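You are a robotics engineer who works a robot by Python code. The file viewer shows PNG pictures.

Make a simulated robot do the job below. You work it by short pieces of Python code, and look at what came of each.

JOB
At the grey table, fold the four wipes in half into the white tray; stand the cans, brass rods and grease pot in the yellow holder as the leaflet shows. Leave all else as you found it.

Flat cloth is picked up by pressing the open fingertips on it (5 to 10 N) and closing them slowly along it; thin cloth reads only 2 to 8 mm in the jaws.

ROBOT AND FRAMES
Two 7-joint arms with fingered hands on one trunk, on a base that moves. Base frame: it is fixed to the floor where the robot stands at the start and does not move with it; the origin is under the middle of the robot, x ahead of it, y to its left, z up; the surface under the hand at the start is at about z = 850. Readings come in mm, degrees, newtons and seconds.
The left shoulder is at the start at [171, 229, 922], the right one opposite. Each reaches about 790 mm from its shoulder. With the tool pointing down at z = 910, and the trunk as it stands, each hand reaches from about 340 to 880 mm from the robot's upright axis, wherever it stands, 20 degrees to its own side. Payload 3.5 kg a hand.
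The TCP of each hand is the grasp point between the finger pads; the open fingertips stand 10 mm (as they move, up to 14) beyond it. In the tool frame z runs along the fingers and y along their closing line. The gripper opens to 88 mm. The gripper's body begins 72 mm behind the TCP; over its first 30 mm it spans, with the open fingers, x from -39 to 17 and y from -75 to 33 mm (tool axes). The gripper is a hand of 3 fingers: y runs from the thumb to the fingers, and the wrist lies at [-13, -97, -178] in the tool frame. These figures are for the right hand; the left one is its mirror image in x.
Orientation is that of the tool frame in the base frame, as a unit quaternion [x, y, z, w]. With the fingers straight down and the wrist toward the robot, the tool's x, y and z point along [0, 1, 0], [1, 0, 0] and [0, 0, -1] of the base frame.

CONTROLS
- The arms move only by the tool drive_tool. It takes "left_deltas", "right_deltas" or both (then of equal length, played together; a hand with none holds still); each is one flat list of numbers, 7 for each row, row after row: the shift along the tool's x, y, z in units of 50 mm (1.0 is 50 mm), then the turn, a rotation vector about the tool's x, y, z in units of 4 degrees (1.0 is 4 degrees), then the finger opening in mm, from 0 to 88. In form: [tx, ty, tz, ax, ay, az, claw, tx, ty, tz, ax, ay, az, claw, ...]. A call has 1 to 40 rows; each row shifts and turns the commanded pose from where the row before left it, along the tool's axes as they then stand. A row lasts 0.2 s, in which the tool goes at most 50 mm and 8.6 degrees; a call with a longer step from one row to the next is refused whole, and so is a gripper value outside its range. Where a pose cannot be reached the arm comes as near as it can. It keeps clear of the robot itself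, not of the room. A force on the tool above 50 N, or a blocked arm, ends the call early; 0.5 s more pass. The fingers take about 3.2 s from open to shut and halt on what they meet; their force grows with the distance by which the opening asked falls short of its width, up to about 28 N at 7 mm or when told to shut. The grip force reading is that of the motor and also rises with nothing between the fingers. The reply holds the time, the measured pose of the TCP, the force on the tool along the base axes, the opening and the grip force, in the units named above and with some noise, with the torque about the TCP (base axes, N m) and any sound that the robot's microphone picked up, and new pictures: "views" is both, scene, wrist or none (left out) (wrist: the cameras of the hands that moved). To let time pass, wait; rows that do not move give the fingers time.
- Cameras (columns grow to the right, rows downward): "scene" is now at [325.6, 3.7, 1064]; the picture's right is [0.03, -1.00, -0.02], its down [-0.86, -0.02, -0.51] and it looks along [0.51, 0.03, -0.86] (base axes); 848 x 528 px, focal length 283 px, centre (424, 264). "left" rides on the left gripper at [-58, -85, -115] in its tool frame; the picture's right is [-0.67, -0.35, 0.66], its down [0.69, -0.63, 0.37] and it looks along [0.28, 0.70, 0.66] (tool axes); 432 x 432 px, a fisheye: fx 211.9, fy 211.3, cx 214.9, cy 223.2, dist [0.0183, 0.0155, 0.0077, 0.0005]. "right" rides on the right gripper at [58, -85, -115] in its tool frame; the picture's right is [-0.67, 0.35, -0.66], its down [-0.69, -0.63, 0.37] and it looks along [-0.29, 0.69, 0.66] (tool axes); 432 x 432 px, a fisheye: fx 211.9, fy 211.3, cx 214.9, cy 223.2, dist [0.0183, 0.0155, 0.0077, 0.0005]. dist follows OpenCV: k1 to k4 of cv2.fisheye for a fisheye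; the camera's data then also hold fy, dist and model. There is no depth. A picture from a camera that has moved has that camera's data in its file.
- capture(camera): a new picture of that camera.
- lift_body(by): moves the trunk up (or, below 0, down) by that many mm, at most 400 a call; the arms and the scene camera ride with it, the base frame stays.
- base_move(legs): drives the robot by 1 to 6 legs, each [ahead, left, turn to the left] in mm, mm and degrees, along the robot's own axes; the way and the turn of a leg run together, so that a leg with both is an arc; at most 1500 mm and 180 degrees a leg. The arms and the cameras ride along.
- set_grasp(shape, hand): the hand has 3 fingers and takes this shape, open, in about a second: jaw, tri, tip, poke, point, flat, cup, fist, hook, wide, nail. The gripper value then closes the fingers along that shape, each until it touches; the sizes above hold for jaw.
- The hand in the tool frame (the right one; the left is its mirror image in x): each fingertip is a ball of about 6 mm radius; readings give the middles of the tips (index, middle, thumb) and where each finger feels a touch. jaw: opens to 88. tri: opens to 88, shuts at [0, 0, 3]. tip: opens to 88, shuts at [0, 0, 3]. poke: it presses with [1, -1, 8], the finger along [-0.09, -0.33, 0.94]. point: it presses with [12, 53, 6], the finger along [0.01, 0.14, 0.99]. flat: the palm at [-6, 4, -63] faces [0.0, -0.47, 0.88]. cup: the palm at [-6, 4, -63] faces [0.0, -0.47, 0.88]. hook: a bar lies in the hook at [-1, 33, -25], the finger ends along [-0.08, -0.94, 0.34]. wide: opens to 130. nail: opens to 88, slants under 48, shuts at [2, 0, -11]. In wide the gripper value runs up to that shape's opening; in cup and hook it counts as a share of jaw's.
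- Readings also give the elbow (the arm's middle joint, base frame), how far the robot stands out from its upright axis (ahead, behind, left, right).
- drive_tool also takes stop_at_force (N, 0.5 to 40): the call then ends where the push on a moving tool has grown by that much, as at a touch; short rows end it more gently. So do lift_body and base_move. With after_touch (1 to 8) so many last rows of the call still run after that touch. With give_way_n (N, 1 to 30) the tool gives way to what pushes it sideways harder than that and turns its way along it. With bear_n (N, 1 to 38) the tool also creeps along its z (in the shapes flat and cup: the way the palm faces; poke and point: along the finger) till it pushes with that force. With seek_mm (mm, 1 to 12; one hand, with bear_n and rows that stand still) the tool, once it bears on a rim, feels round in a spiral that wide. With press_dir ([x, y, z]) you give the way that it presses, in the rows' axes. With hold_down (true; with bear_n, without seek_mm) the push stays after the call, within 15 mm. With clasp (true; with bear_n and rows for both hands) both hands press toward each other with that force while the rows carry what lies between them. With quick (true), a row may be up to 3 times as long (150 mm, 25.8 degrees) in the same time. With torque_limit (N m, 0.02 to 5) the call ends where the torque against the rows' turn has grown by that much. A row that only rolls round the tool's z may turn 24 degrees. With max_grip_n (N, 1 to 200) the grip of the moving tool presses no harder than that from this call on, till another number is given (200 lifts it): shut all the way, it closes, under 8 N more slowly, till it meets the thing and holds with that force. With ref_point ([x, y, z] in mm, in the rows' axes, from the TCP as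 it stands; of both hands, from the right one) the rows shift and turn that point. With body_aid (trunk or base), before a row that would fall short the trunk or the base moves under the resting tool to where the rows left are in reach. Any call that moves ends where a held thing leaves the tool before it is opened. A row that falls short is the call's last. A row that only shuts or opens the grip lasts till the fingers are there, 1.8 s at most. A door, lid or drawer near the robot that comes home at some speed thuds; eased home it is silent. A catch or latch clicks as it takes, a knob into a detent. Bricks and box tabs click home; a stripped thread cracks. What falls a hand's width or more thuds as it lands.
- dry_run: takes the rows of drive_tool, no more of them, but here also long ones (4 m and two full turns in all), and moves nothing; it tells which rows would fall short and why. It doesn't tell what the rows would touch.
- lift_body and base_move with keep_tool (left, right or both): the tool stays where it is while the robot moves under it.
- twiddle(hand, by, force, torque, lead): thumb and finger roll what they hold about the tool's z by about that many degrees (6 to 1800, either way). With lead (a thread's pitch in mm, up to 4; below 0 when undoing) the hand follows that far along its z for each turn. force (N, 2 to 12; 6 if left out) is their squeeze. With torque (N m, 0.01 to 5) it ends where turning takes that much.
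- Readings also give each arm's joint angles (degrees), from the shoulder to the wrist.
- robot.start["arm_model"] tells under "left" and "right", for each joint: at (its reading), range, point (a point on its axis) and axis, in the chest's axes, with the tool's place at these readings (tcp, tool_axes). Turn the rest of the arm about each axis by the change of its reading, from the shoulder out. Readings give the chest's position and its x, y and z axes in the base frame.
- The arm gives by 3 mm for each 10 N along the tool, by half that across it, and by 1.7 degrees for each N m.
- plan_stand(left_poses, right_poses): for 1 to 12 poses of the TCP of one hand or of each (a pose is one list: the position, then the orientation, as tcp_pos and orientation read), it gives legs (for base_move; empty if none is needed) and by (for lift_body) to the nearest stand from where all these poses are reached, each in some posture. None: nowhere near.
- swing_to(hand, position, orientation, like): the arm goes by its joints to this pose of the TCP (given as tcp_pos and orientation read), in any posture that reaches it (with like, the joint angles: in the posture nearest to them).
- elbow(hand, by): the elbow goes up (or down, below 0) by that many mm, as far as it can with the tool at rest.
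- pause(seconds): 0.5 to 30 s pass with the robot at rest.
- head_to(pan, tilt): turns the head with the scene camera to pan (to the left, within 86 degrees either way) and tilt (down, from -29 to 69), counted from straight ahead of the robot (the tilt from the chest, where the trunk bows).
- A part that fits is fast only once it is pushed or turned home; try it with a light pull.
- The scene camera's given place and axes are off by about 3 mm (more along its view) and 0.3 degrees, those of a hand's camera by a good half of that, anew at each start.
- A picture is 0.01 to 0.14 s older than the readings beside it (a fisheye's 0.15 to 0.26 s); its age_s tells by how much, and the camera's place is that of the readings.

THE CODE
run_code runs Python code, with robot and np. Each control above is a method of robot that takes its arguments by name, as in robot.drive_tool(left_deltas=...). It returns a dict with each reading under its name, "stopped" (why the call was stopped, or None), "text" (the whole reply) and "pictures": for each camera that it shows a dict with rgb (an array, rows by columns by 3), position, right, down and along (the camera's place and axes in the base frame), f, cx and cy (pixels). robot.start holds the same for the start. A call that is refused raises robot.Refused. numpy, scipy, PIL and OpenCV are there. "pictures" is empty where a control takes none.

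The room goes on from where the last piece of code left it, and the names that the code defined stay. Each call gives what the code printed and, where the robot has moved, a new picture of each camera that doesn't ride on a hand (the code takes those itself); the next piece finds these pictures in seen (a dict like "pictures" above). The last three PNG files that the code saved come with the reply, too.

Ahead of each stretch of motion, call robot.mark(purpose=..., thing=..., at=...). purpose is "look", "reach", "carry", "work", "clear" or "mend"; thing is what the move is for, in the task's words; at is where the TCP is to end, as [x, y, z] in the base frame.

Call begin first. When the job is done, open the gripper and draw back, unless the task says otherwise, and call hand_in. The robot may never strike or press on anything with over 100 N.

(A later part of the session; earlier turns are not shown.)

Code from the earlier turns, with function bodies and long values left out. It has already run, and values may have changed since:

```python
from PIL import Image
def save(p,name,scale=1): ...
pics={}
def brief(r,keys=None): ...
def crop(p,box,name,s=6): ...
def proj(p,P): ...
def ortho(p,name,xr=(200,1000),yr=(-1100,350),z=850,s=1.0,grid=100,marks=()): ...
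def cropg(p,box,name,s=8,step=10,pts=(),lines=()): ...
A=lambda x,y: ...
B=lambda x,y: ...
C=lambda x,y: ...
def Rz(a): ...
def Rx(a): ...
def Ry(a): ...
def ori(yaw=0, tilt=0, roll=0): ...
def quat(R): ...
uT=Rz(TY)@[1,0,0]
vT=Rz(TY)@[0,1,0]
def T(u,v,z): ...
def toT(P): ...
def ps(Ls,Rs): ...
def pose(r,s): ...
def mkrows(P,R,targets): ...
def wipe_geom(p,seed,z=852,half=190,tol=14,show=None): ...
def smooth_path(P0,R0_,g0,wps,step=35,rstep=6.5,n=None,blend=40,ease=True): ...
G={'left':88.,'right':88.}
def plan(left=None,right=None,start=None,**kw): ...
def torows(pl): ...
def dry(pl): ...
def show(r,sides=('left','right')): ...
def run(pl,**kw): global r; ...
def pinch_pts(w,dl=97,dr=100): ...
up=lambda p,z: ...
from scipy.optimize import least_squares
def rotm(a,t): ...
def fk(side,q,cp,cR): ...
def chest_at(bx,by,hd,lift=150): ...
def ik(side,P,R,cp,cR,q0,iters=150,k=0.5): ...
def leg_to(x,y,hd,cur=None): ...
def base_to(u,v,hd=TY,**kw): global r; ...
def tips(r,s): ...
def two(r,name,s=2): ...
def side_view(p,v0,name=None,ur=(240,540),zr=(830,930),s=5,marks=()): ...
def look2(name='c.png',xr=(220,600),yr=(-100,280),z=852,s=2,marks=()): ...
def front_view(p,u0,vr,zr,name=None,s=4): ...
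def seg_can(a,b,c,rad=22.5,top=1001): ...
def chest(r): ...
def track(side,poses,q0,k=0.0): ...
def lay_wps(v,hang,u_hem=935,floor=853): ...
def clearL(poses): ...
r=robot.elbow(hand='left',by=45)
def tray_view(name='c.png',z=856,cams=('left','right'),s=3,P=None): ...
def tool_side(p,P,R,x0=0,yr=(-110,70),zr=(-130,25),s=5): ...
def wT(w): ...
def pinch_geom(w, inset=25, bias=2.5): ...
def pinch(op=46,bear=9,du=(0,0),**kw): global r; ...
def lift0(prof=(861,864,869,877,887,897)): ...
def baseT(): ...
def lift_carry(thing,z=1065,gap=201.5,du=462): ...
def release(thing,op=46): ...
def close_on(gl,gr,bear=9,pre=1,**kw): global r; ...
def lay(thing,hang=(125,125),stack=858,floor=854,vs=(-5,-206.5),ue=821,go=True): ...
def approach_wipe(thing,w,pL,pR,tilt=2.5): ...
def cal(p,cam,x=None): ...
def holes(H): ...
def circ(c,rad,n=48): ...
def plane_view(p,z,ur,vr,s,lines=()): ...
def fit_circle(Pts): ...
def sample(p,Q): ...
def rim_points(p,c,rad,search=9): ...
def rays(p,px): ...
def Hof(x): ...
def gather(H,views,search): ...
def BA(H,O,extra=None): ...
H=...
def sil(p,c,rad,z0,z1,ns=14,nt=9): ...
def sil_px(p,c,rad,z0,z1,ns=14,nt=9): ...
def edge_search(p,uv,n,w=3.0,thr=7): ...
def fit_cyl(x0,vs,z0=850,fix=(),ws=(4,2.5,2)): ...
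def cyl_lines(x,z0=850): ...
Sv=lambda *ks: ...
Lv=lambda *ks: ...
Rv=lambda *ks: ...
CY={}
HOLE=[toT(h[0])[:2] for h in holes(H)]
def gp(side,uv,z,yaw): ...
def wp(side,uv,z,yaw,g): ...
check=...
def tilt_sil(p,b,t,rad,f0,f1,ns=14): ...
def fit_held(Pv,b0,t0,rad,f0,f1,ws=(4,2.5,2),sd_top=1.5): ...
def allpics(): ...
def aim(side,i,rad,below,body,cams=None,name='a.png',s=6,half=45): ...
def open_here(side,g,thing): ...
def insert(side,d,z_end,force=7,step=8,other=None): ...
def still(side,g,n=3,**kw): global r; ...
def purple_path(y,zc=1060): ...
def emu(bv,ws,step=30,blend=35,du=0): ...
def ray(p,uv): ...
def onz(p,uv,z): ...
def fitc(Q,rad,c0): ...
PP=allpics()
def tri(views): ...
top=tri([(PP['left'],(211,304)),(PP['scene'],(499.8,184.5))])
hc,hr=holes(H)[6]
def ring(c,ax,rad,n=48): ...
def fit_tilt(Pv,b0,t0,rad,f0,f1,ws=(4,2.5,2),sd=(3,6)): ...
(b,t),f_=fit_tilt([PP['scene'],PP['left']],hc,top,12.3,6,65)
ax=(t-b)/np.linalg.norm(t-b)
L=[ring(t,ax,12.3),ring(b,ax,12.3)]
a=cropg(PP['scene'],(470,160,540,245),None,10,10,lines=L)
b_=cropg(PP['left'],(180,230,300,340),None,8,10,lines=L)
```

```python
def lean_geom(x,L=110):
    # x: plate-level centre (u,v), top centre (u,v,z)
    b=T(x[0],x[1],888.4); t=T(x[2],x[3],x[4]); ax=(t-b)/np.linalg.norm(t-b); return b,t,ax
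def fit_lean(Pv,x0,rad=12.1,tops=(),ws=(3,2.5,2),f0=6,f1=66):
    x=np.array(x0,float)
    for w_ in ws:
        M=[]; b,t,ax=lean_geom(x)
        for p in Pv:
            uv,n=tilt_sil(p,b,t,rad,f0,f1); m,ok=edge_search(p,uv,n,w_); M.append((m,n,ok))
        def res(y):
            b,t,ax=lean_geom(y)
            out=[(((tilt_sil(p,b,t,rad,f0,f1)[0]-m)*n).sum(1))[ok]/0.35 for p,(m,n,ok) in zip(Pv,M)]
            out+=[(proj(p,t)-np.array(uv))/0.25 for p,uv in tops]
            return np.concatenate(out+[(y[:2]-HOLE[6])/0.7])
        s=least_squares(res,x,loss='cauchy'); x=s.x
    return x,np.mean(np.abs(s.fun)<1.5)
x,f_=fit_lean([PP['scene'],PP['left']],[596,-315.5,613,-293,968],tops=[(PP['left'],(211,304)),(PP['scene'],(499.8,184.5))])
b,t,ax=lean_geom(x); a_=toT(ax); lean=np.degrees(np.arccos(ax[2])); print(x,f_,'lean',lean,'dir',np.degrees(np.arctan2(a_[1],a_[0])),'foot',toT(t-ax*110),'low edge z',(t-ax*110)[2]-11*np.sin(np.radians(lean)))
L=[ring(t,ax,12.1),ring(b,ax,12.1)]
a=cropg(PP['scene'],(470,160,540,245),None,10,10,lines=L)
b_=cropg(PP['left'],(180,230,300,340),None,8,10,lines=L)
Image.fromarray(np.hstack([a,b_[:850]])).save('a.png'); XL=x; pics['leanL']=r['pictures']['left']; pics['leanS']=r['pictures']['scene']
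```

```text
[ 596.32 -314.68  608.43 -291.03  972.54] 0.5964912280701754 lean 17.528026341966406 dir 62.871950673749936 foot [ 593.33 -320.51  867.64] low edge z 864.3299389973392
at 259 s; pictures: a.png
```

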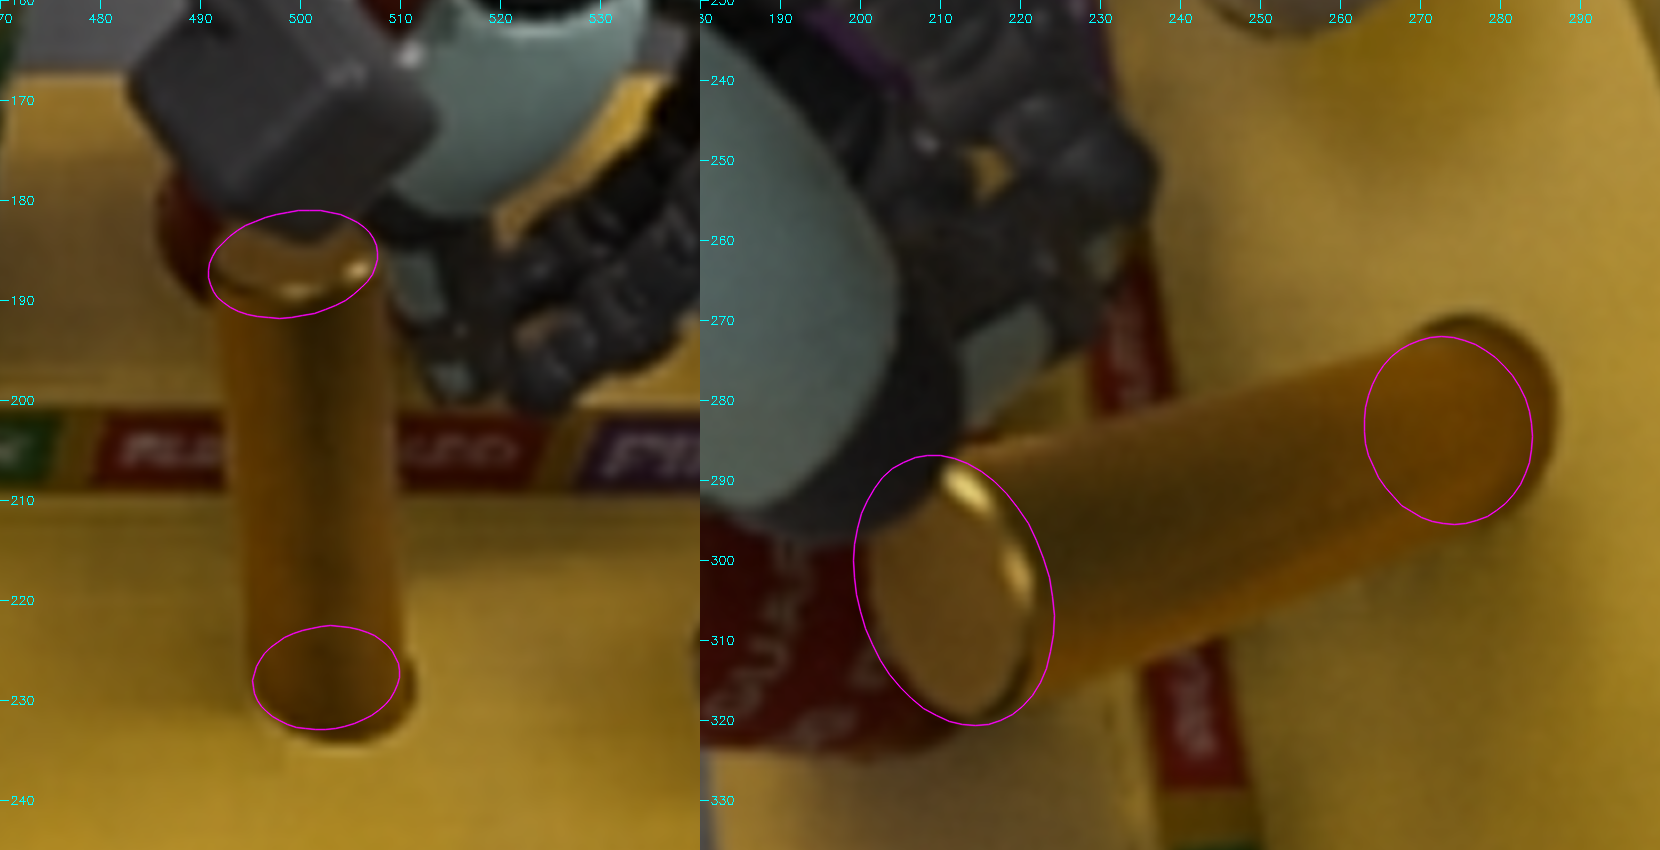

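```python
P,R=pose(r,'left'); Muv=CY['rodM2'][:2]
def left_ws(yM): return [(up(P,1005),R,4),wp('left',(592,-300),1038,-70,10),wp('left',(620,-180),1042,-58,20),wp('left',(735,90),1030,-30,30),wp('left',(800,245),990,yM,34),wp('left',Muv,967,yM,34)]
yR=55; top0=np.array([609.,-293.])
wsR=[wp('right',(567,-590),1068,0,62),wp('right',(575,-470),1055,25,52),wp('right',(598,-320),1035,yR,42),wp('right',top0,1015,yR,40),wp('right',top0,995,yR,40)]
G0=dict(G); G['left']=4
for yM in(-20,-5,10):
    print(yM); o=dry(plan(left=left_ws(yM)+[wp('left',Muv,931,yM,30)],step=34,blend=30))
o=dry(plan(right=wsR+[wp('right',top0,955,yR,40),wp('right',HOLE[6],955,yR,30)],step=30,blend=20))
pl=plan(left=left_ws(-5),right=wsR,step=34,blend=30); o=dry(pl)
for a,b in zip(pl['left'],pl['right']): print(np.round(toT(a[0])),round(a[2]),np.round(toT(b[0])),round(b[2]))
```

```text
-20
DRY 24 rows: every row is in reach
-5
DRY 24 rows: every row is in reach
10
DRY 25 rows: every row is in reach
DRY 17 rows: right hand would fall short: row 4, 5, 6, 7, 9, 10, 11, 12 (row 4: joint 7 at its end (1 is at the shoulder); short by 14.0 mm and 3.0 degrees; another posture of the arm reaches the last pose; with body_aid the robot looks for a place from which the rows are in reach)
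DRY 23 rows: right hand would fall short: row 6, 8, 10, 12, 14, 16, 18, 19 (row 6: joint 7 at its end (1 is at the shoulder); short by 7.0 mm and 2.0 degrees; another posture of the arm reaches the last pose; with body_aid the robot looks for a place from which the rows are in reach)
[ 595. -319.  976.] 4 [ 567. -609. 1070.] 66
[ 595. -318.  999.] 4 [ 567. -603. 1069.] 65
[ 593. -305. 1028.] 8 [ 567. -594. 1068.] 63
[ 596. -279. 1039.] 12 [ 568. -582. 1067.] 62
[ 604. -247. 1040.] 14 [ 568. -567. 1066.] 60
[ 611. -215. 1041.] 17 [ 569. -550. 1064.] 59
[ 620. -183. 1041.] 20 [ 571. -532. 1062.] 57
[ 631. -152. 1041.] 21 [ 572. -515. 1060.] 56
[ 644. -122. 1039.] 22 [ 573. -498. 1058.] 54
[ 657.  -92. 1038.] 23 [ 574. -481. 1056.] 53
[ 670.  -62. 1037.] 24 [ 576. -463. 1054.] 52
[ 683.  -31. 1035.] 26 [ 578. -446. 1052.] 50
[ 696.   -1. 1034.] 27 [ 581. -428. 1049.] 49
[ 709.   29. 1033.] 28 [ 584. -410. 1047.] 48
[ 722.   59. 1031.] 29 [ 586. -392. 1045.] 47
[ 735.   89. 1028.] 30 [ 589. -374. 1042.] 46
[ 747.  119. 1022.] 31 [ 592. -356. 1040.] 44
[ 760.  149. 1015.] 32 [ 594. -338. 1038.] 43
[ 772.  178. 1007.] 32 [ 598. -321. 1033.] 42
[785. 208. 999.] 33 [ 603. -306. 1025.] 41
[797. 237. 991.] 34 [ 608. -294. 1013.] 40
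[803. 250. 976.] 34 [ 608. -292. 1001.] 40
[805. 254. 967.] 34 [ 608. -292.  995.] 40
at 259 s; pictures: scene
```

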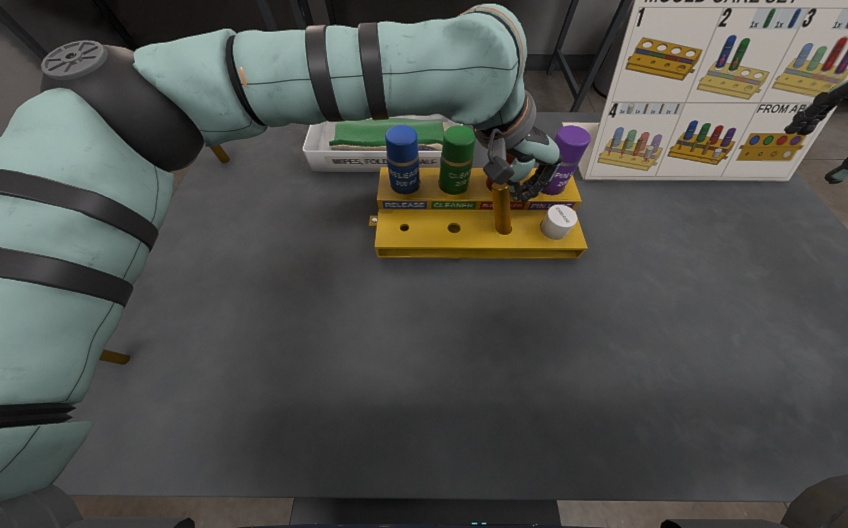

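```python
print([(j['range']) for j in robot.start['arm_model']['right']['joints']] if 'joints' in robot.start['arm_model']['right'] else robot.start['arm_model']['right'])
for prof in [(10,45,60,60),(15,55,70,70),(20,60,75,55),(-10,0,20,30),(-10,10,35,45),(25,70,85,85)]:
    wsR=[wp('right',(567,-590),1068,prof[0],62),wp('right',(575,-470),1055,prof[1],52),wp('right',(598,-320),1035,prof[2],42),wp('right',top0,1015,prof[3],40),wp('right',top0,995,prof[3],40)]
    print(prof); o=dry(plan(right=wsR+[wp('right',top0,955,prof[3],40),wp('right',HOLE[6],955,prof[3],30)],step=25,blend=20))
```

```text
{'at': [162.68, 75.33, -71.18, 108.57, -124.19, 134.52, -159.62], 'range': [[-66.0, 170.0], [-23.0, 147.0], [-147.0, 147.0], [2.0, 144.0], [-164.0, 164.0], [-164.0, 164.0], [-172.0, 172.0]], 'point': [[35.2, -173.3, -0.5], [40.9, -229.2, 36.7], [54.8, -289.1, 102.9], [85.1, -407.6, 277.0], [77.9, -336.2, 340.7], [55.1, -160.3, 420.1], [105.3, -160.3, 397.4]], 'axis': [[-0.0013, -0.9554, 0.2952], [0.9561, -0.0878, -0.2797], [0.1536, -0.6627, 0.733], [-0.9855, -0.1568, 0.0648], [-0.1172, 0.9052, 0.4085], [0.333, 0.812, -0.4794], [0.9114, -0.0007, -0.4115]], 'slides': [False, False, False, False, False, False, False], 'tcp': [225.5, -147.7, 310.6], 'tool_axes': [[0.0015, 1.0, 0.0016], [0.8771, -0.0021, 0.4802], [0.4802, 0.0006, -0.8771]]}
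(10, 45, 60, 60)
DRY 22 rows: right hand would fall short: row 3, 4, 5, 6, 7, 8, 9, 10, 12, 14, 15, 16 (row 3: joint 7 at its end (1 is at the shoulder); short by 6.0 mm and 6.0 degrees; another posture of the arm reaches the last pose; with body_aid the robot looks for a place from which the rows are in reach)
(15, 55, 70, 70)
DRY 23 rows: right hand would fall short: row 3, 4, 5, 6, 7, 8, 9, 10, 11, 12, 13, 14, 15, 16, 17 (row 3: joint 7 at its end (1 is at the shoulder); short by 5.0 mm and 6.0 degrees; another posture of the arm reaches the last pose; with body_aid the robot looks for a place from which the rows are in reach)
(20, 60, 75, 55)
DRY 26 rows: right hand would fall short: row 3, 4, 5, 6, 7, 8, 9, 10, 11, 12, 13, 14, 15, 16, 17, 18 (row 3: joint 7 at its end (1 is at the shoulder); short by 4.0 mm and 6.0 degrees; another posture of the arm reaches the last pose; with body_aid the robot looks for a place from which the rows are in reach)
(-10, 0, 20, 30)
DRY 19 rows: every row is in reach
(-10, 10, 35, 45)
DRY 19 rows: every row is in reach
(25, 70, 85, 85)
DRY 26 rows: right hand would fall short: row 3, 4, 5, 6, 7, 8, 9, 10, 11, 12, 13, 14, 15, 16, 17, 18, 19, 20 (row 3: joint 7 at its end (1 is at the shoulder); short by 4.0 mm and 6.0 degrees; another posture of the arm reaches the last pose; with body_aid the robot looks for a place from which the rows are in reach)
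at 259 s; pictures: scene
```

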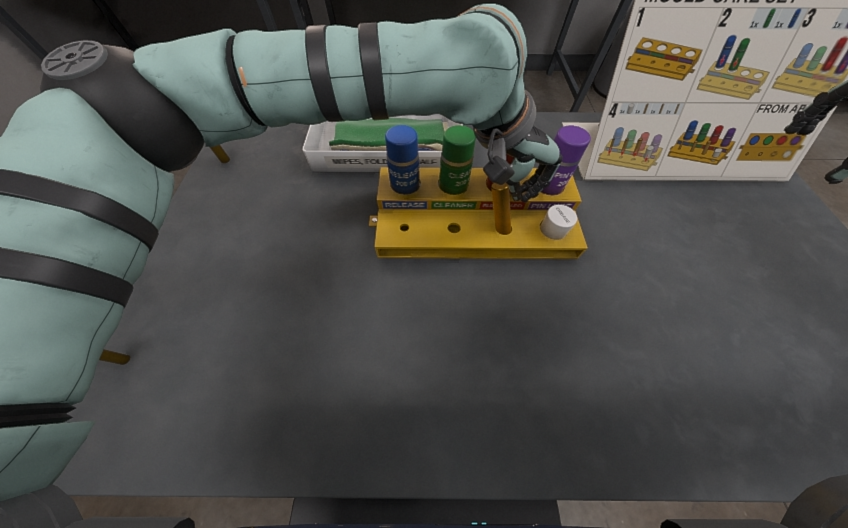

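```python
def right_ws(ye): return [wp('right',(567,-590),1066,-10,62),wp('right',(575,-470),1048,8,52),wp('right',(596,-330),1025,33,42),wp('right',top0,1010,ye-3,40),wp('right',top0,995,ye,40)]
for ye in(45,49,52,55):
    print(ye); o=dry(plan(right=right_ws(ye)+[wp('right',top0,955,ye,40),wp('right',HOLE[6]+[-3,-3],955,ye,30),wp('right',HOLE[6]+[-3,-3],1000,ye,40)],step=20,blend=10))
    o=dry(plan(left=left_ws(-20),right=right_ws(ye),step=34,blend=30))
```

```text
45
DRY 25 rows: every row is in reach
DRY 23 rows: every row is in reach
49
DRY 25 rows: every row is in reach
DRY 23 rows: every row is in reach
52
DRY 26 rows: right hand would fall short: row 19, 25 (row 19: joint 7 at its end (1 is at the shoulder); short by 6.0 mm and 2.0 degrees; another posture of the arm reaches the last pose; with body_aid the robot looks for a place from which the rows are in reach)
DRY 23 rows: right hand would fall short: row 22 (row 22: joint 7 at its end (1 is at the shoulder); short by 3.0 mm and 1.0 degrees; another posture of the arm reaches the last pose; with body_aid the robot looks for a place from which the rows are in reach)
55
DRY 26 rows: right hand would fall short: row 19, 25 (row 19: joint 7 at its end (1 is at the shoulder); short by 13.0 mm and 5.0 degrees; another posture of the arm reaches the last pose; with body_aid the robot looks for a place from which the rows are in reach)
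DRY 23 rows: right hand would fall short: row 21, 22 (row 21: joint 7 at its end (1 is at the shoulder); short by 6.0 mm and 3.0 degrees; another posture of the arm reaches the last pose; with body_aid the robot looks for a place from which the rows are in reach)
at 259 s; pictures: scene
```

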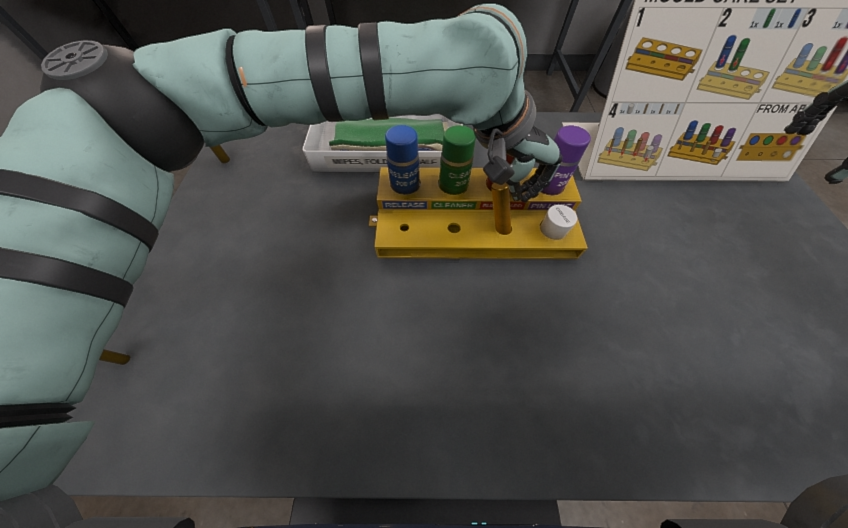

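```python
yR=47; yM=-20
pl=plan(left=left_ws(yM),right=right_ws(yR),step=34,blend=30); o=dry(pl)
if 'every row' in o['text']:
    robot.mark(purpose="mend",thing="large brass rod",at=gp('right',top0,955,yR)[0].tolist())
    run(pl,views='both'); show(r)
    PP=allpics(); b,t,ax=lean_geom(XL); L=[ring(t,ax,12.1),ring(b,ax,12.1)]
    u,v=proj(PP['right'],(b+t)/2)
    cropg(PP['right'],(int(u)-80,int(v)-80,int(u)+80,int(v)+80),'a.png',6,10,lines=L,pts=tips(r,'right'))
    Image.fromarray(check('left','rodM2')).save('b.png')
```

```text
DRY 23 rows: every row is in reach
t 265.2 stopped None base [101.9, -192.9, -6.1] chest [139.5, -195.7, 1090.1] travel [-172.0, 283.0]
  left [827.  167.6 967. ] T [804.51 254.53 967.  ] z-axis [ 0.  0. -1.] F [-0.3, 0.9, 3.0] open 33.4 grip 0.0 elbow [455.0, 223.0, 1120.0] q [86.4, 70.4, -62.9, 51.0, 123.8, -71.6, -3.0]
  right [ 573.3 -353.7  995.3] T [ 607.64 -290.78  995.3 ] z-axis [-0. -0. -1.] F [0.6, 0.4, 2.3] open 40.6 grip 0.1 elbow [342.0, -661.0, 1210.0] q [114.2, 75.6, -88.7, 121.1, -102.6, 55.1, -167.2]
   left joints allow a turn about the tool's z of : [20.0, -110.0]
   right joints allow a turn about the tool's z of : [360.0, 0.0]
at 265 s; pictures: scene, a.png, b.png
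```

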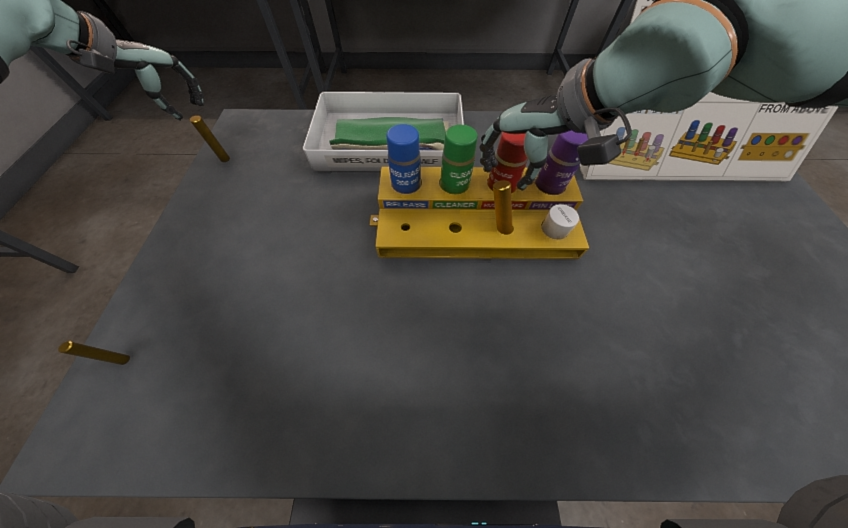

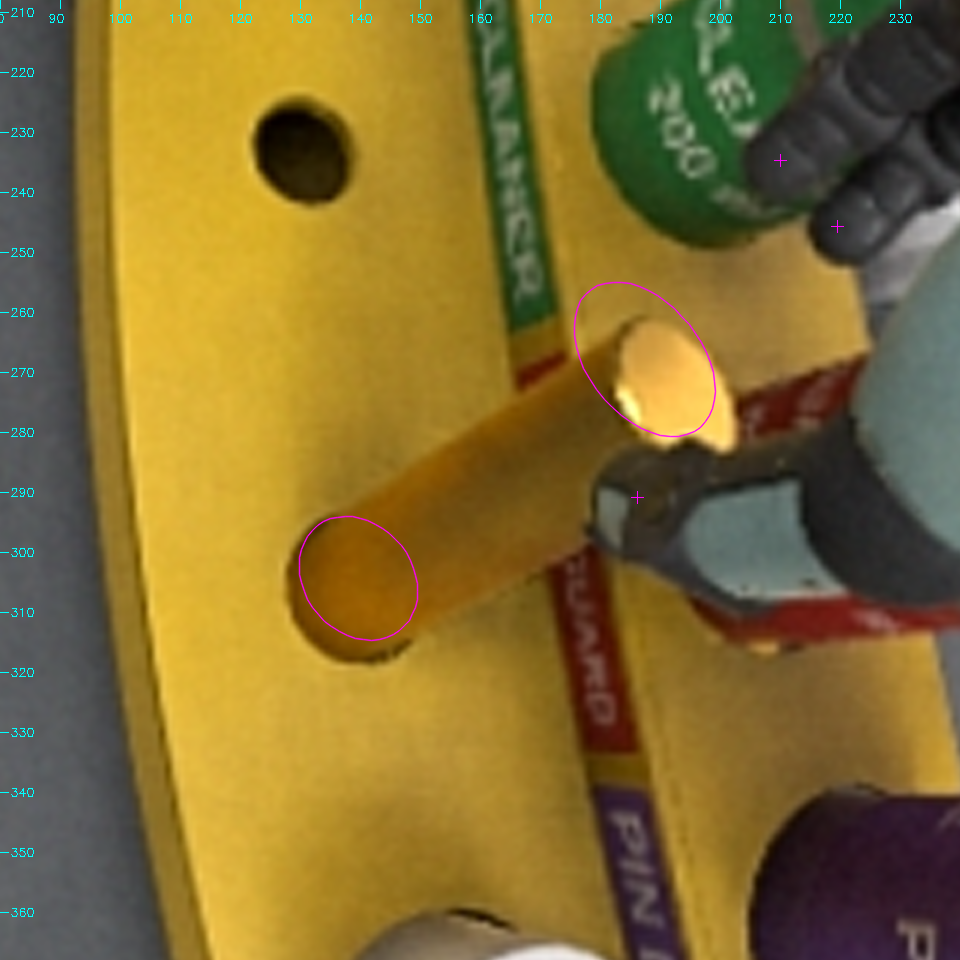

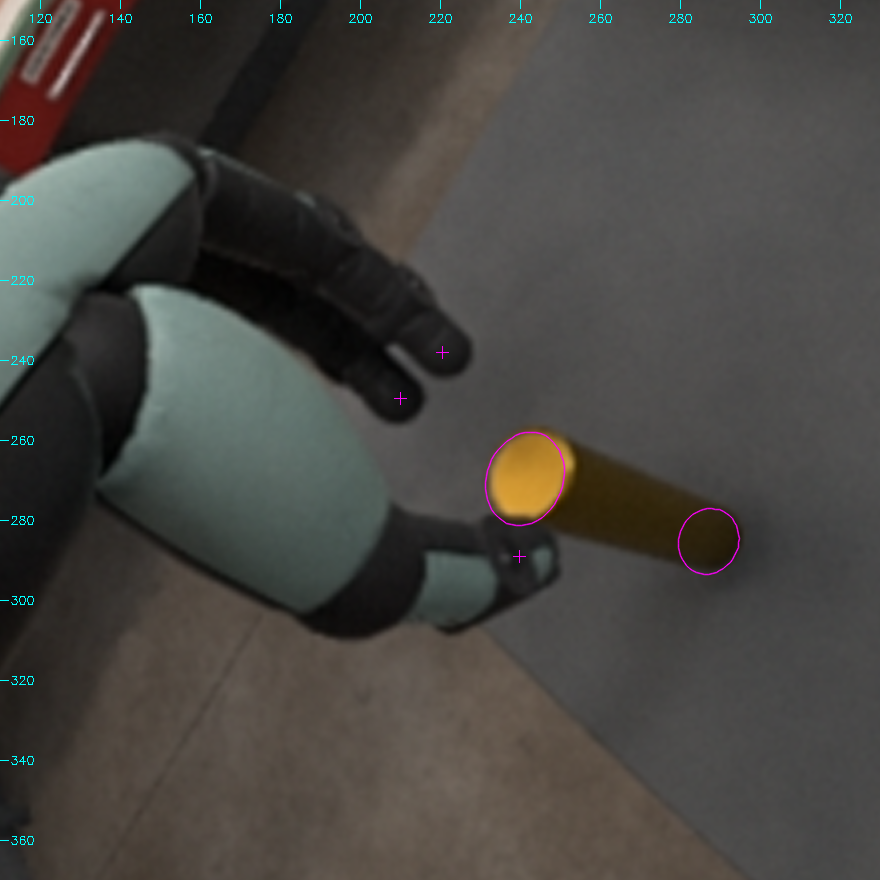

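```python
pl_=cal(pics['leanL'],'left')
top=tri([(pl_,(211,304)),(PP['right'],(191.5,272.8))]); print('top',toT(top))
x,f_=fit_lean([PP['scene'],PP['right'],pl_],[596,-315.5,*toT(top)],tops=[(pl_,(211,304)),(PP['right'],(191.5,272.8))],f1=60)
b,t,ax=lean_geom(x); a_=toT(ax); lean=np.degrees(np.arccos(ax[2])); print(x,f_,'lean',lean,'dir',np.degrees(np.arctan2(a_[1],a_[0])),'foot',toT(t-ax*110),'low edge z',(t-ax*110)[2]-11*np.sin(np.radians(lean)))
for i in(5,6):
    hc,hr=holes(H)[i]; o_=rim_points(PP['right'],hc,hr,4); print(i,toT(hc),None if o_ is None else (toT(np.r_[o_[1],0])[:2],o_[2]))
L=[ring(t,ax,12.1),ring(b,ax,12.1),circ(*holes(H)[6]),circ(*holes(H)[5])]
a=cropg(PP['scene'],(470,160,540,245),None,10,10,lines=L,pts=tips(r,'right'))
b_=cropg(PP['right'],(110,215,230,325),None,8,10,lines=L,pts=tips(r,'right'))
Image.fromarray(np.hstack([a,b_[:850]])).save('a.png'); XL=x
print(r['right_fingertips'])
```

```text
top [ 618.78 -294.41  961.48]
[ 596.66 -315.23  621.69 -293.91  958.58] 0.7777777777777778 lean 25.10131977073306 dir 40.4223208908546 foot [ 586.17 -324.17  858.97] low edge z 854.303968642989
5 [ 596.59 -230.97  888.42] (array([ 595.97, -232.05]), np.float64(11.049850291636025))
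6 [ 596.13 -315.83  888.42] (array([ 595.98, -316.48]), np.float64(14.333928778558246))
[[5.0, 25.4, 2.2], [-8.6, 25.9, 4.3], [0.2, -27.3, 2.9]]
at 265 s; pictures: a.png
```

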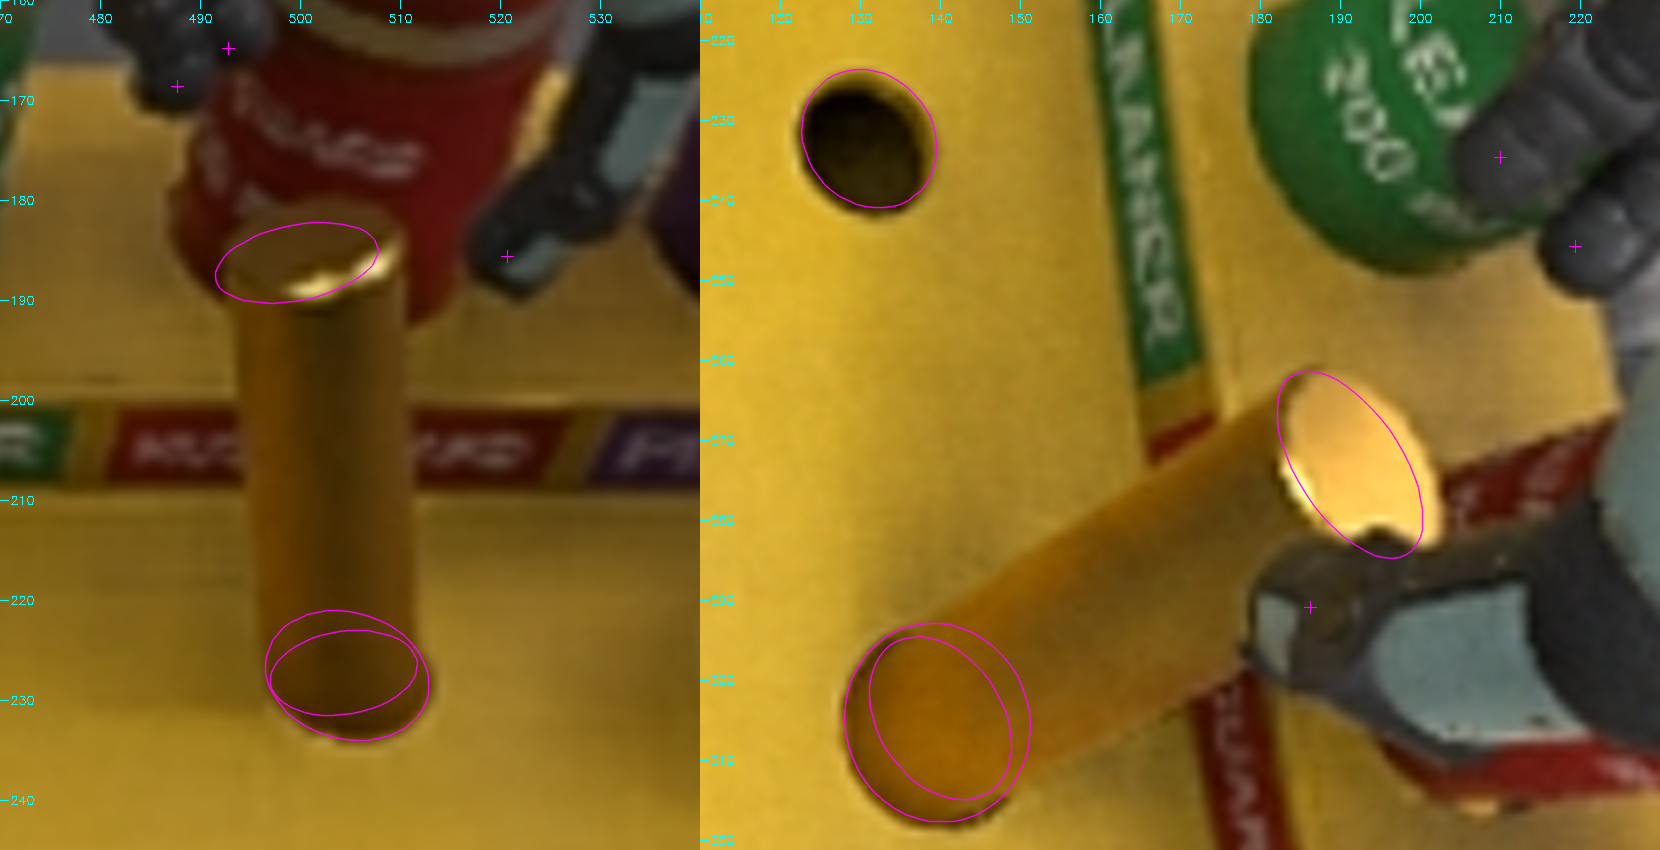

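```python
tp=[(PP['scene'],(501.3,184.8)),(PP['right'],(192.4,272.7))]
top=tri(tp); print('top',toT(top))
x,f_=fit_lean([PP['scene'],PP['right']],[596,-315.5,*toT(top)],tops=tp,f1=60)
b,t,ax=lean_geom(x); a_=toT(ax); lean=np.degrees(np.arccos(ax[2])); print(x,f_,'lean',lean,'dir',np.degrees(np.arctan2(a_[1],a_[0])),'foot',toT(t-ax*110),'low edge z',(t-ax*110)[2]-11*np.sin(np.radians(lean)))
L=[ring(t,ax,12.1),ring(b,ax,12.1),circ(*holes(H)[6])]
a=cropg(PP['scene'],(470,160,540,245),None,10,10,lines=L,pts=tips(r,'right'))
b_=cropg(PP['right'],(110,215,230,325),None,8,10,lines=L,pts=tips(r,'right'))
Image.fromarray(np.hstack([a,b_[:850]])).save('a.png'); XL=x
```

```text
top [ 618.17 -294.64  964.81]
[ 596.36 -315.35  618.31 -294.71  964.61] 0.7735849056603774 lean 21.579499018858062 dir 43.242594242216676 foot [ 588.84 -322.42  862.32] low edge z 858.2701004743112
at 265 s; pictures: a.png
```

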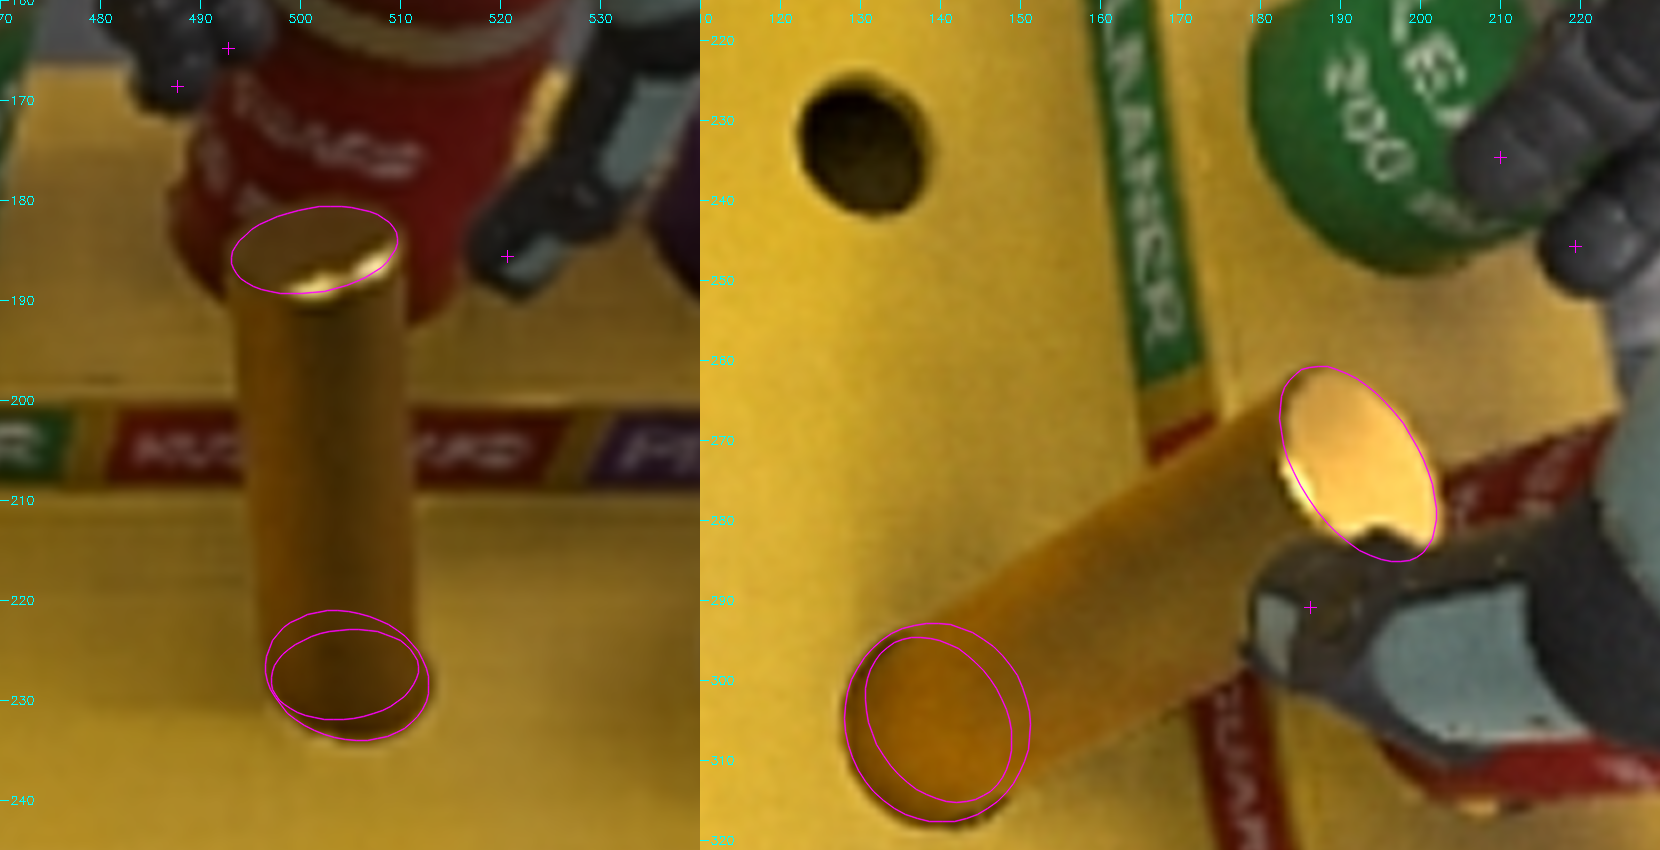

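```python
e=np.array([np.cos(np.radians(43.3)),np.sin(np.radians(43.3))]); xdir=np.array([-np.sin(np.radians(yR)),np.cos(np.radians(yR))])
def at_s(s,z,g=40): return wp('right',HOLE[6]+e*s+xdir*0.8,z,yR,g)
rows=[at_s(s,z) for s,z in[(25,987),(25.5,978),(25.5,970),(25.5,963),(25,957),(23,953.5)]]+[at_s(s,953) for s in np.linspace(19.5,-14,11)]
pl={'right':rows}; o=dry(pl)
if 'every row' in o['text']:
    robot.mark(purpose="mend",thing="large brass rod",at=rows[-1][0].tolist())
    run(pl,stop_at_force=10,views='both'); show(r,['right'])
    PP=allpics(); hc,hr=holes(H)[6]; L=[circ(hc,hr),circ(up(hc,968),12.1)]
    a=cropg(PP['scene'],(470,160,555,245),None,10,10,lines=L,pts=tips(r,'right'))
    b_=cropg(PP['right'],(110,215,240,325),None,8,10,lines=L,pts=tips(r,'right'))
    Image.fromarray(np.hstack([a,b_[:850]])).save('a.png')
```

```text
DRY 17 rows: every row is in reach
t 269.6 stopped None base [101.9, -192.9, -6.1] chest [139.7, -195.6, 1090.1] travel [-172.0, 283.0]
  right [ 547.8 -384.9  953.1] T [ 585.6  -324.51  953.1 ] z-axis [ 0.01 -0.   -1.  ] F [3.6, 2.1, -1.3] open 41.5 grip 0.0 elbow [314.0, -687.0, 1192.0] q [107.9, 82.6, -90.5, 128.7, -108.8, 49.8, -164.4]
   right_touch : [[3.3, 23.4, 2.8], [-7.5, 23.1, 2.9], None]
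   right joints allow a turn about the tool's z of : [360.0, 0.0]
at 270 s; pictures: scene, a.png
```

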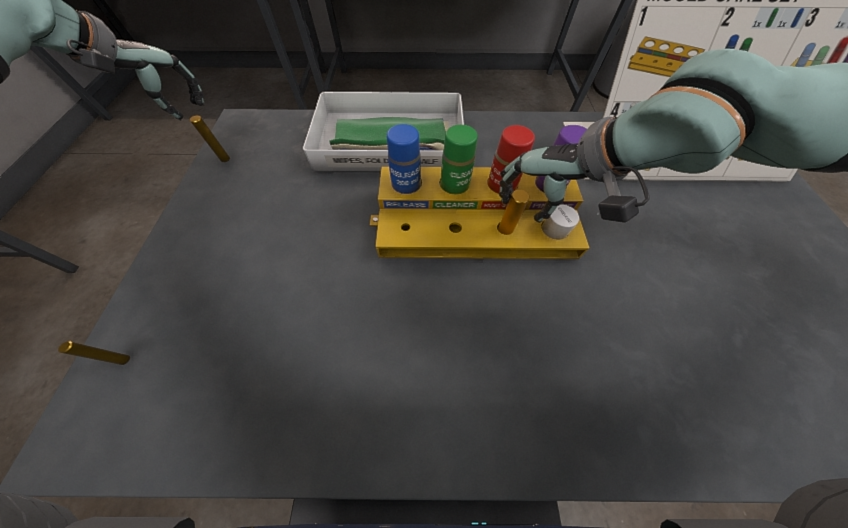

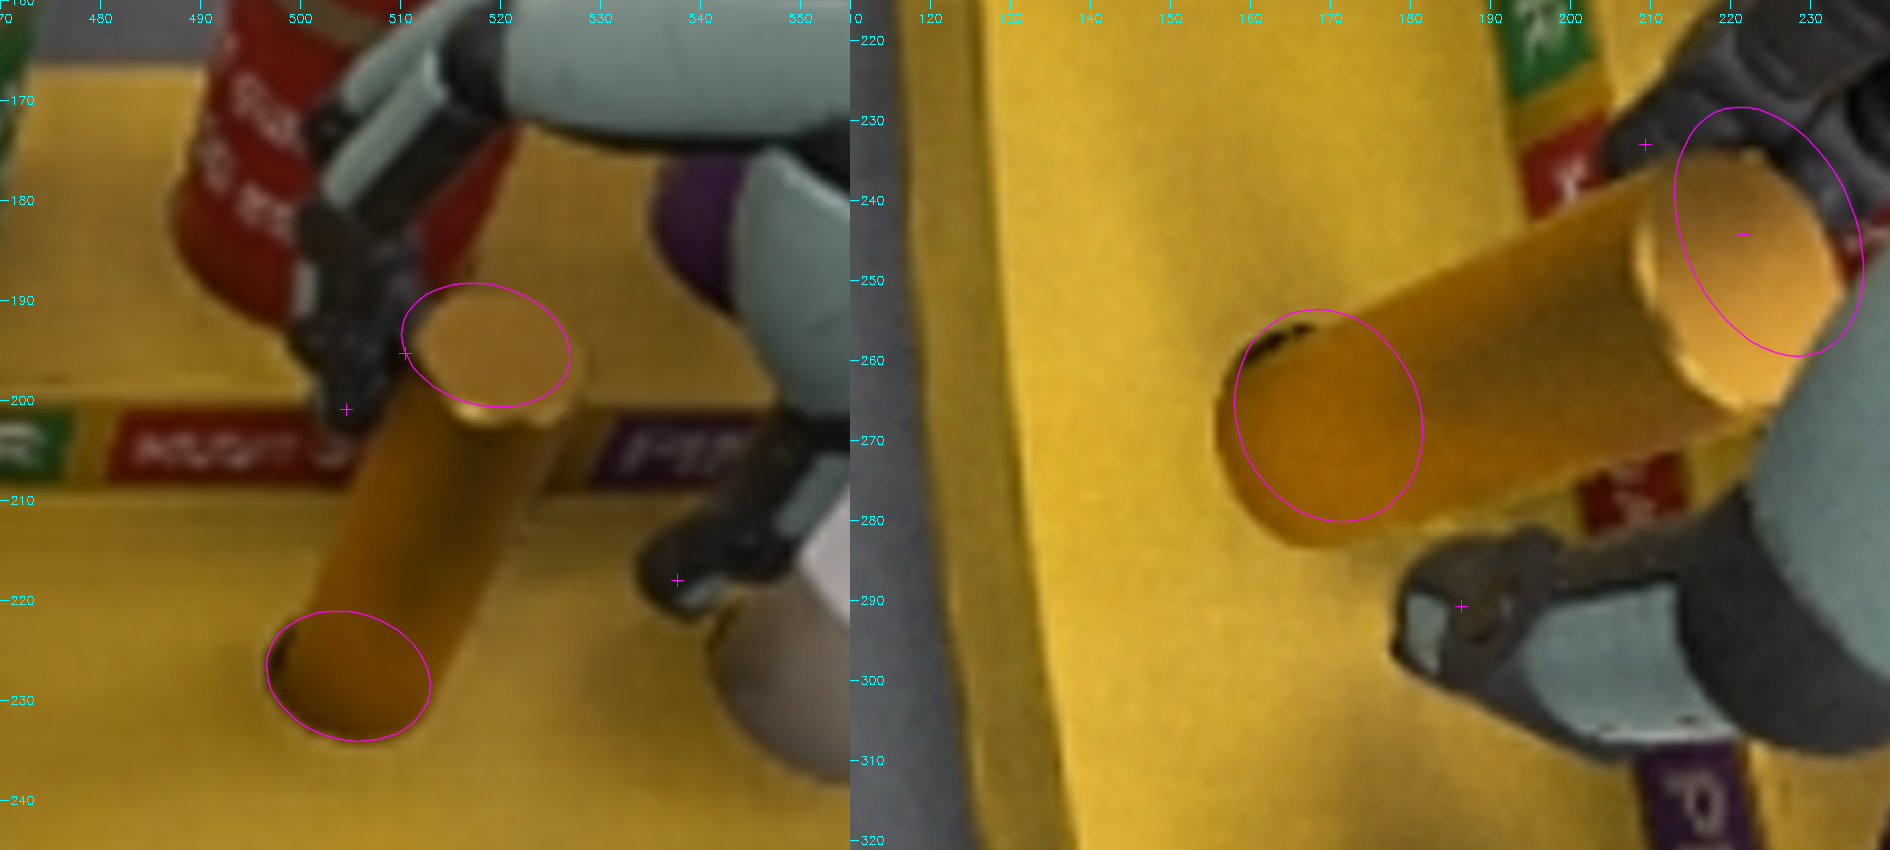

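```python
top=tri([(PP['scene'],(519.8,195.6)),(PP['right'],(221,249.5))]); print('top',toT(top))
ws=[at_s(-9,953.5),at_s(-3,956),at_s(-2,975),at_s(-2,992),wp('right',(590,-345),1015,33,40),wp('right',(565,-470),1022,6,40)]
pl=plan(right=ws,step=22,blend=6); o=dry(pl)
for a in pl['right']: print(np.round(toT(a[0]),1))
if 'every row' in o['text']:
    robot.mark(purpose="clear",thing="large brass rod",at=ws[-1][0].tolist())
    run(pl,views='both'); show(r,['right'])
    PP=allpics(); hc,hr=holes(H)[6]; L=[circ(hc,hr),circ(up(hc,968),12.1),circ(*holes(H)[5]),circ(*holes(H)[4])]
    a=cropg(PP['scene'],(470,160,555,245),None,10,10,lines=L)
    b_=cropg(PP['right'],(0,70,170,240),None,5,10,lines=L)
    Image.fromarray(np.hstack([a,b_[:850]])).save('a.png')
```

```text
top [ 596.55 -318.91  963.45]
DRY 13 rows: every row is in reach
[ 589.2 -319.9  954.1]
[ 593.  -316.3  965.4]
[ 593.4 -316.   985.5]
[ 592.2 -324.1  998.6]
[ 590.6 -336.  1008.4]
[ 588.2 -350.4 1015.4]
[ 584.3 -370.1 1016.5]
[ 580.5 -389.8 1017.6]
[ 576.6 -409.5 1018.7]
[ 572.7 -429.2 1019.8]
[ 568.8 -448.9 1020.9]
[ 566.1 -463.1 1021.7]
[ 564.9 -469.  1022. ]
t 272.6 stopped None base [101.9, -192.9, -6.1] chest [138.5, -196.1, 1091.0] travel [-172.0, 283.0]
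  right [ 511.5 -527.  1021.8] T [ 564.61 -469.66 1021.8 ] z-axis [ 0.  0. -1.] F [0.9, -0.4, -0.3] open 40.6 grip 0.0 elbow [187.0, -720.0, 1201.0] q [115.9, 107.4, -88.6, 135.1, -116.8, 73.7, -148.7]
   right joints allow a turn about the tool's z of : [360.0, -10.0]
at 273 s; pictures: scene, a.png
```

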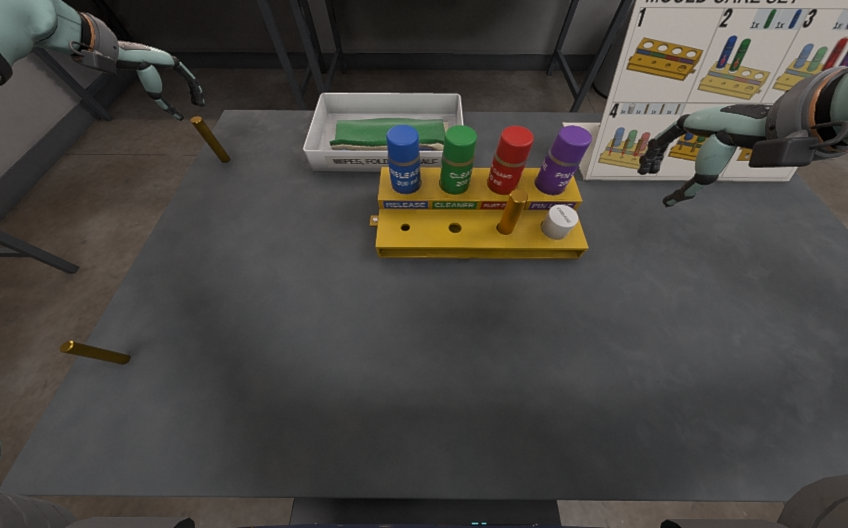

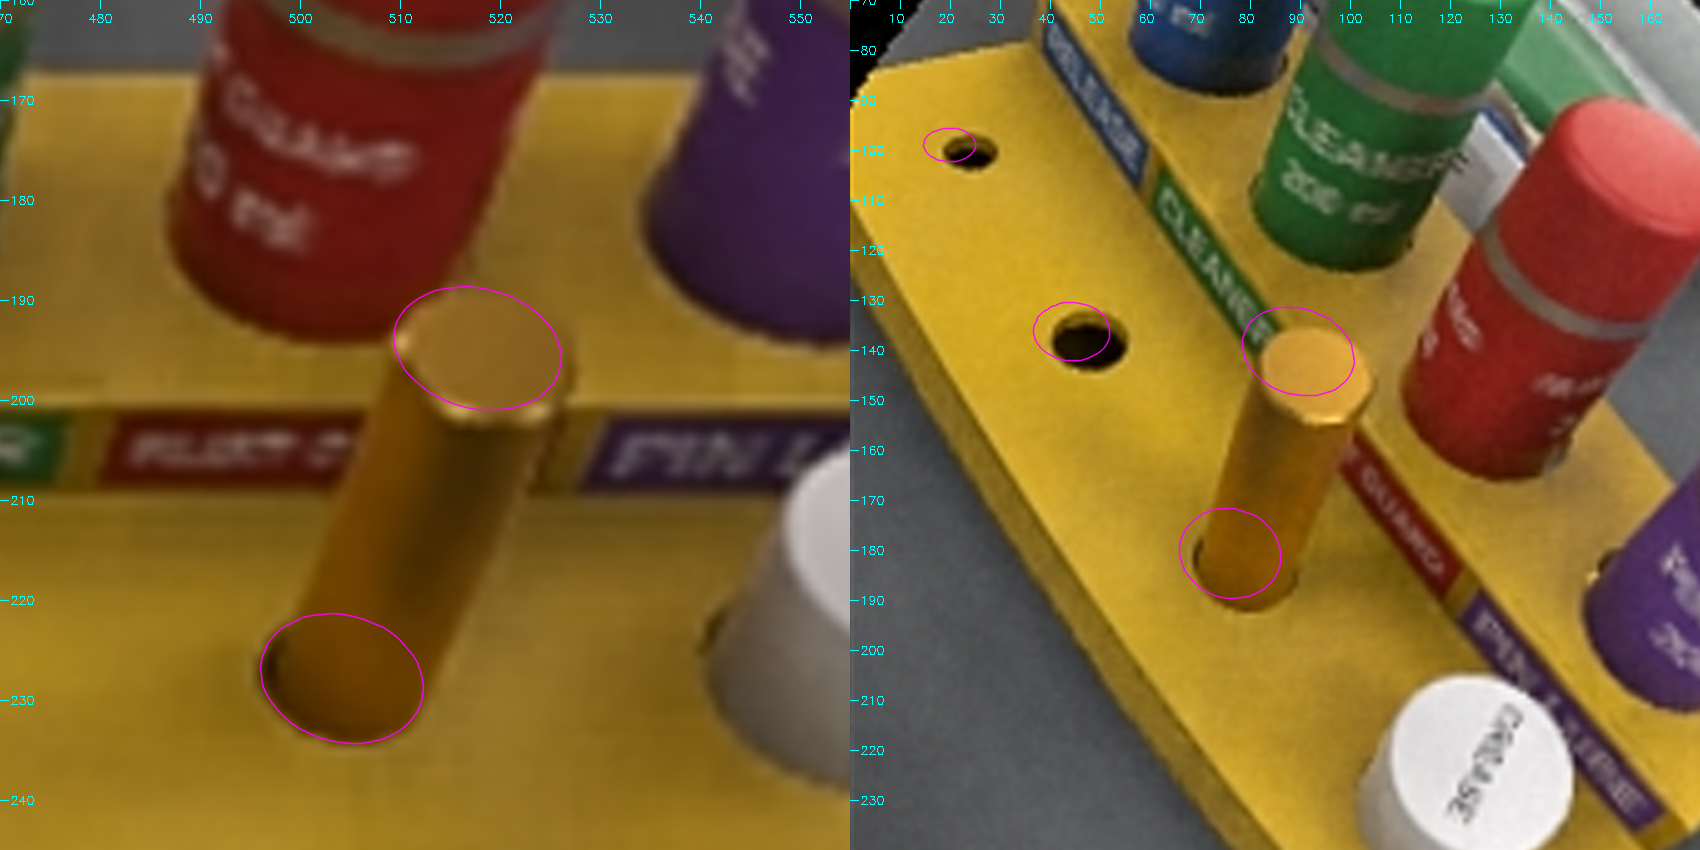

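```python
pics['ML']=robot.capture(camera='left')['pictures']['left']; pics['MS']=r['pictures']['scene']; pics['MR']=robot.capture(camera='right')['pictures']['right']
for vs in([('scene','MS'),('left','ML'),('left','potL')],[('left','ML'),('left','potL'),('left','LL')],[('scene','MS'),('left','ML')]):
    x,f_,n_=fit_cyl(CY['rodM2'],vs,z0=853); print(x,round(f_,2),n_)
for rad in(9.0,9.5):
  for zt in(945,947):
    x,f_,n_=fit_cyl(np.array([805.5,255.4,rad,zt]),[('left','ML')],z0=853,fix=(2,3)); print('single',x,round(f_,2))
P,R=pose(r,'left'); print(toT(P),r['left_fingertips'])
# large rod, as it stands
x,f_=fit_lean([cal(pics['MS'],'scene'),cal(pics['MR'],'right')],[596,-317,596,-317,966],tops=[],f1=60); print('rodL in holder',x,f_)
hc,hr=holes(H)[6]; L=[circ(hc,hr),circ(up(hc,968),12.1),circ(*holes(H)[5]),circ(*holes(H)[4])]
cropg(cal(pics['MR'],'right'),(0,70,170,240),'a.png',5,10,lines=L);
```

```text
[804.94 254.71   9.7  945.67] 0.94 105
[805.48 255.     9.71 945.21] 0.97 109
[803.83 254.27   9.5  948.04] 0.94 72
single [806.3  255.47   9.   945.  ] 0.64
single [804.74 254.91   9.   947.  ] 0.61
single [805.89 254.9    9.5  945.  ] 0.97
single [804.3  254.48   9.5  947.  ] 0.97
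[804.98 253.88 967.4 ] [[-5.0, 23.4, 2.7], [8.4, 23.1, 3.4], [0.4, -22.8, 2.5]]
rodL in holder [ 597.06 -318.74  588.8  -311.58 1021.51] 0.7941176470588235
at 273 s; pictures: a.png
```

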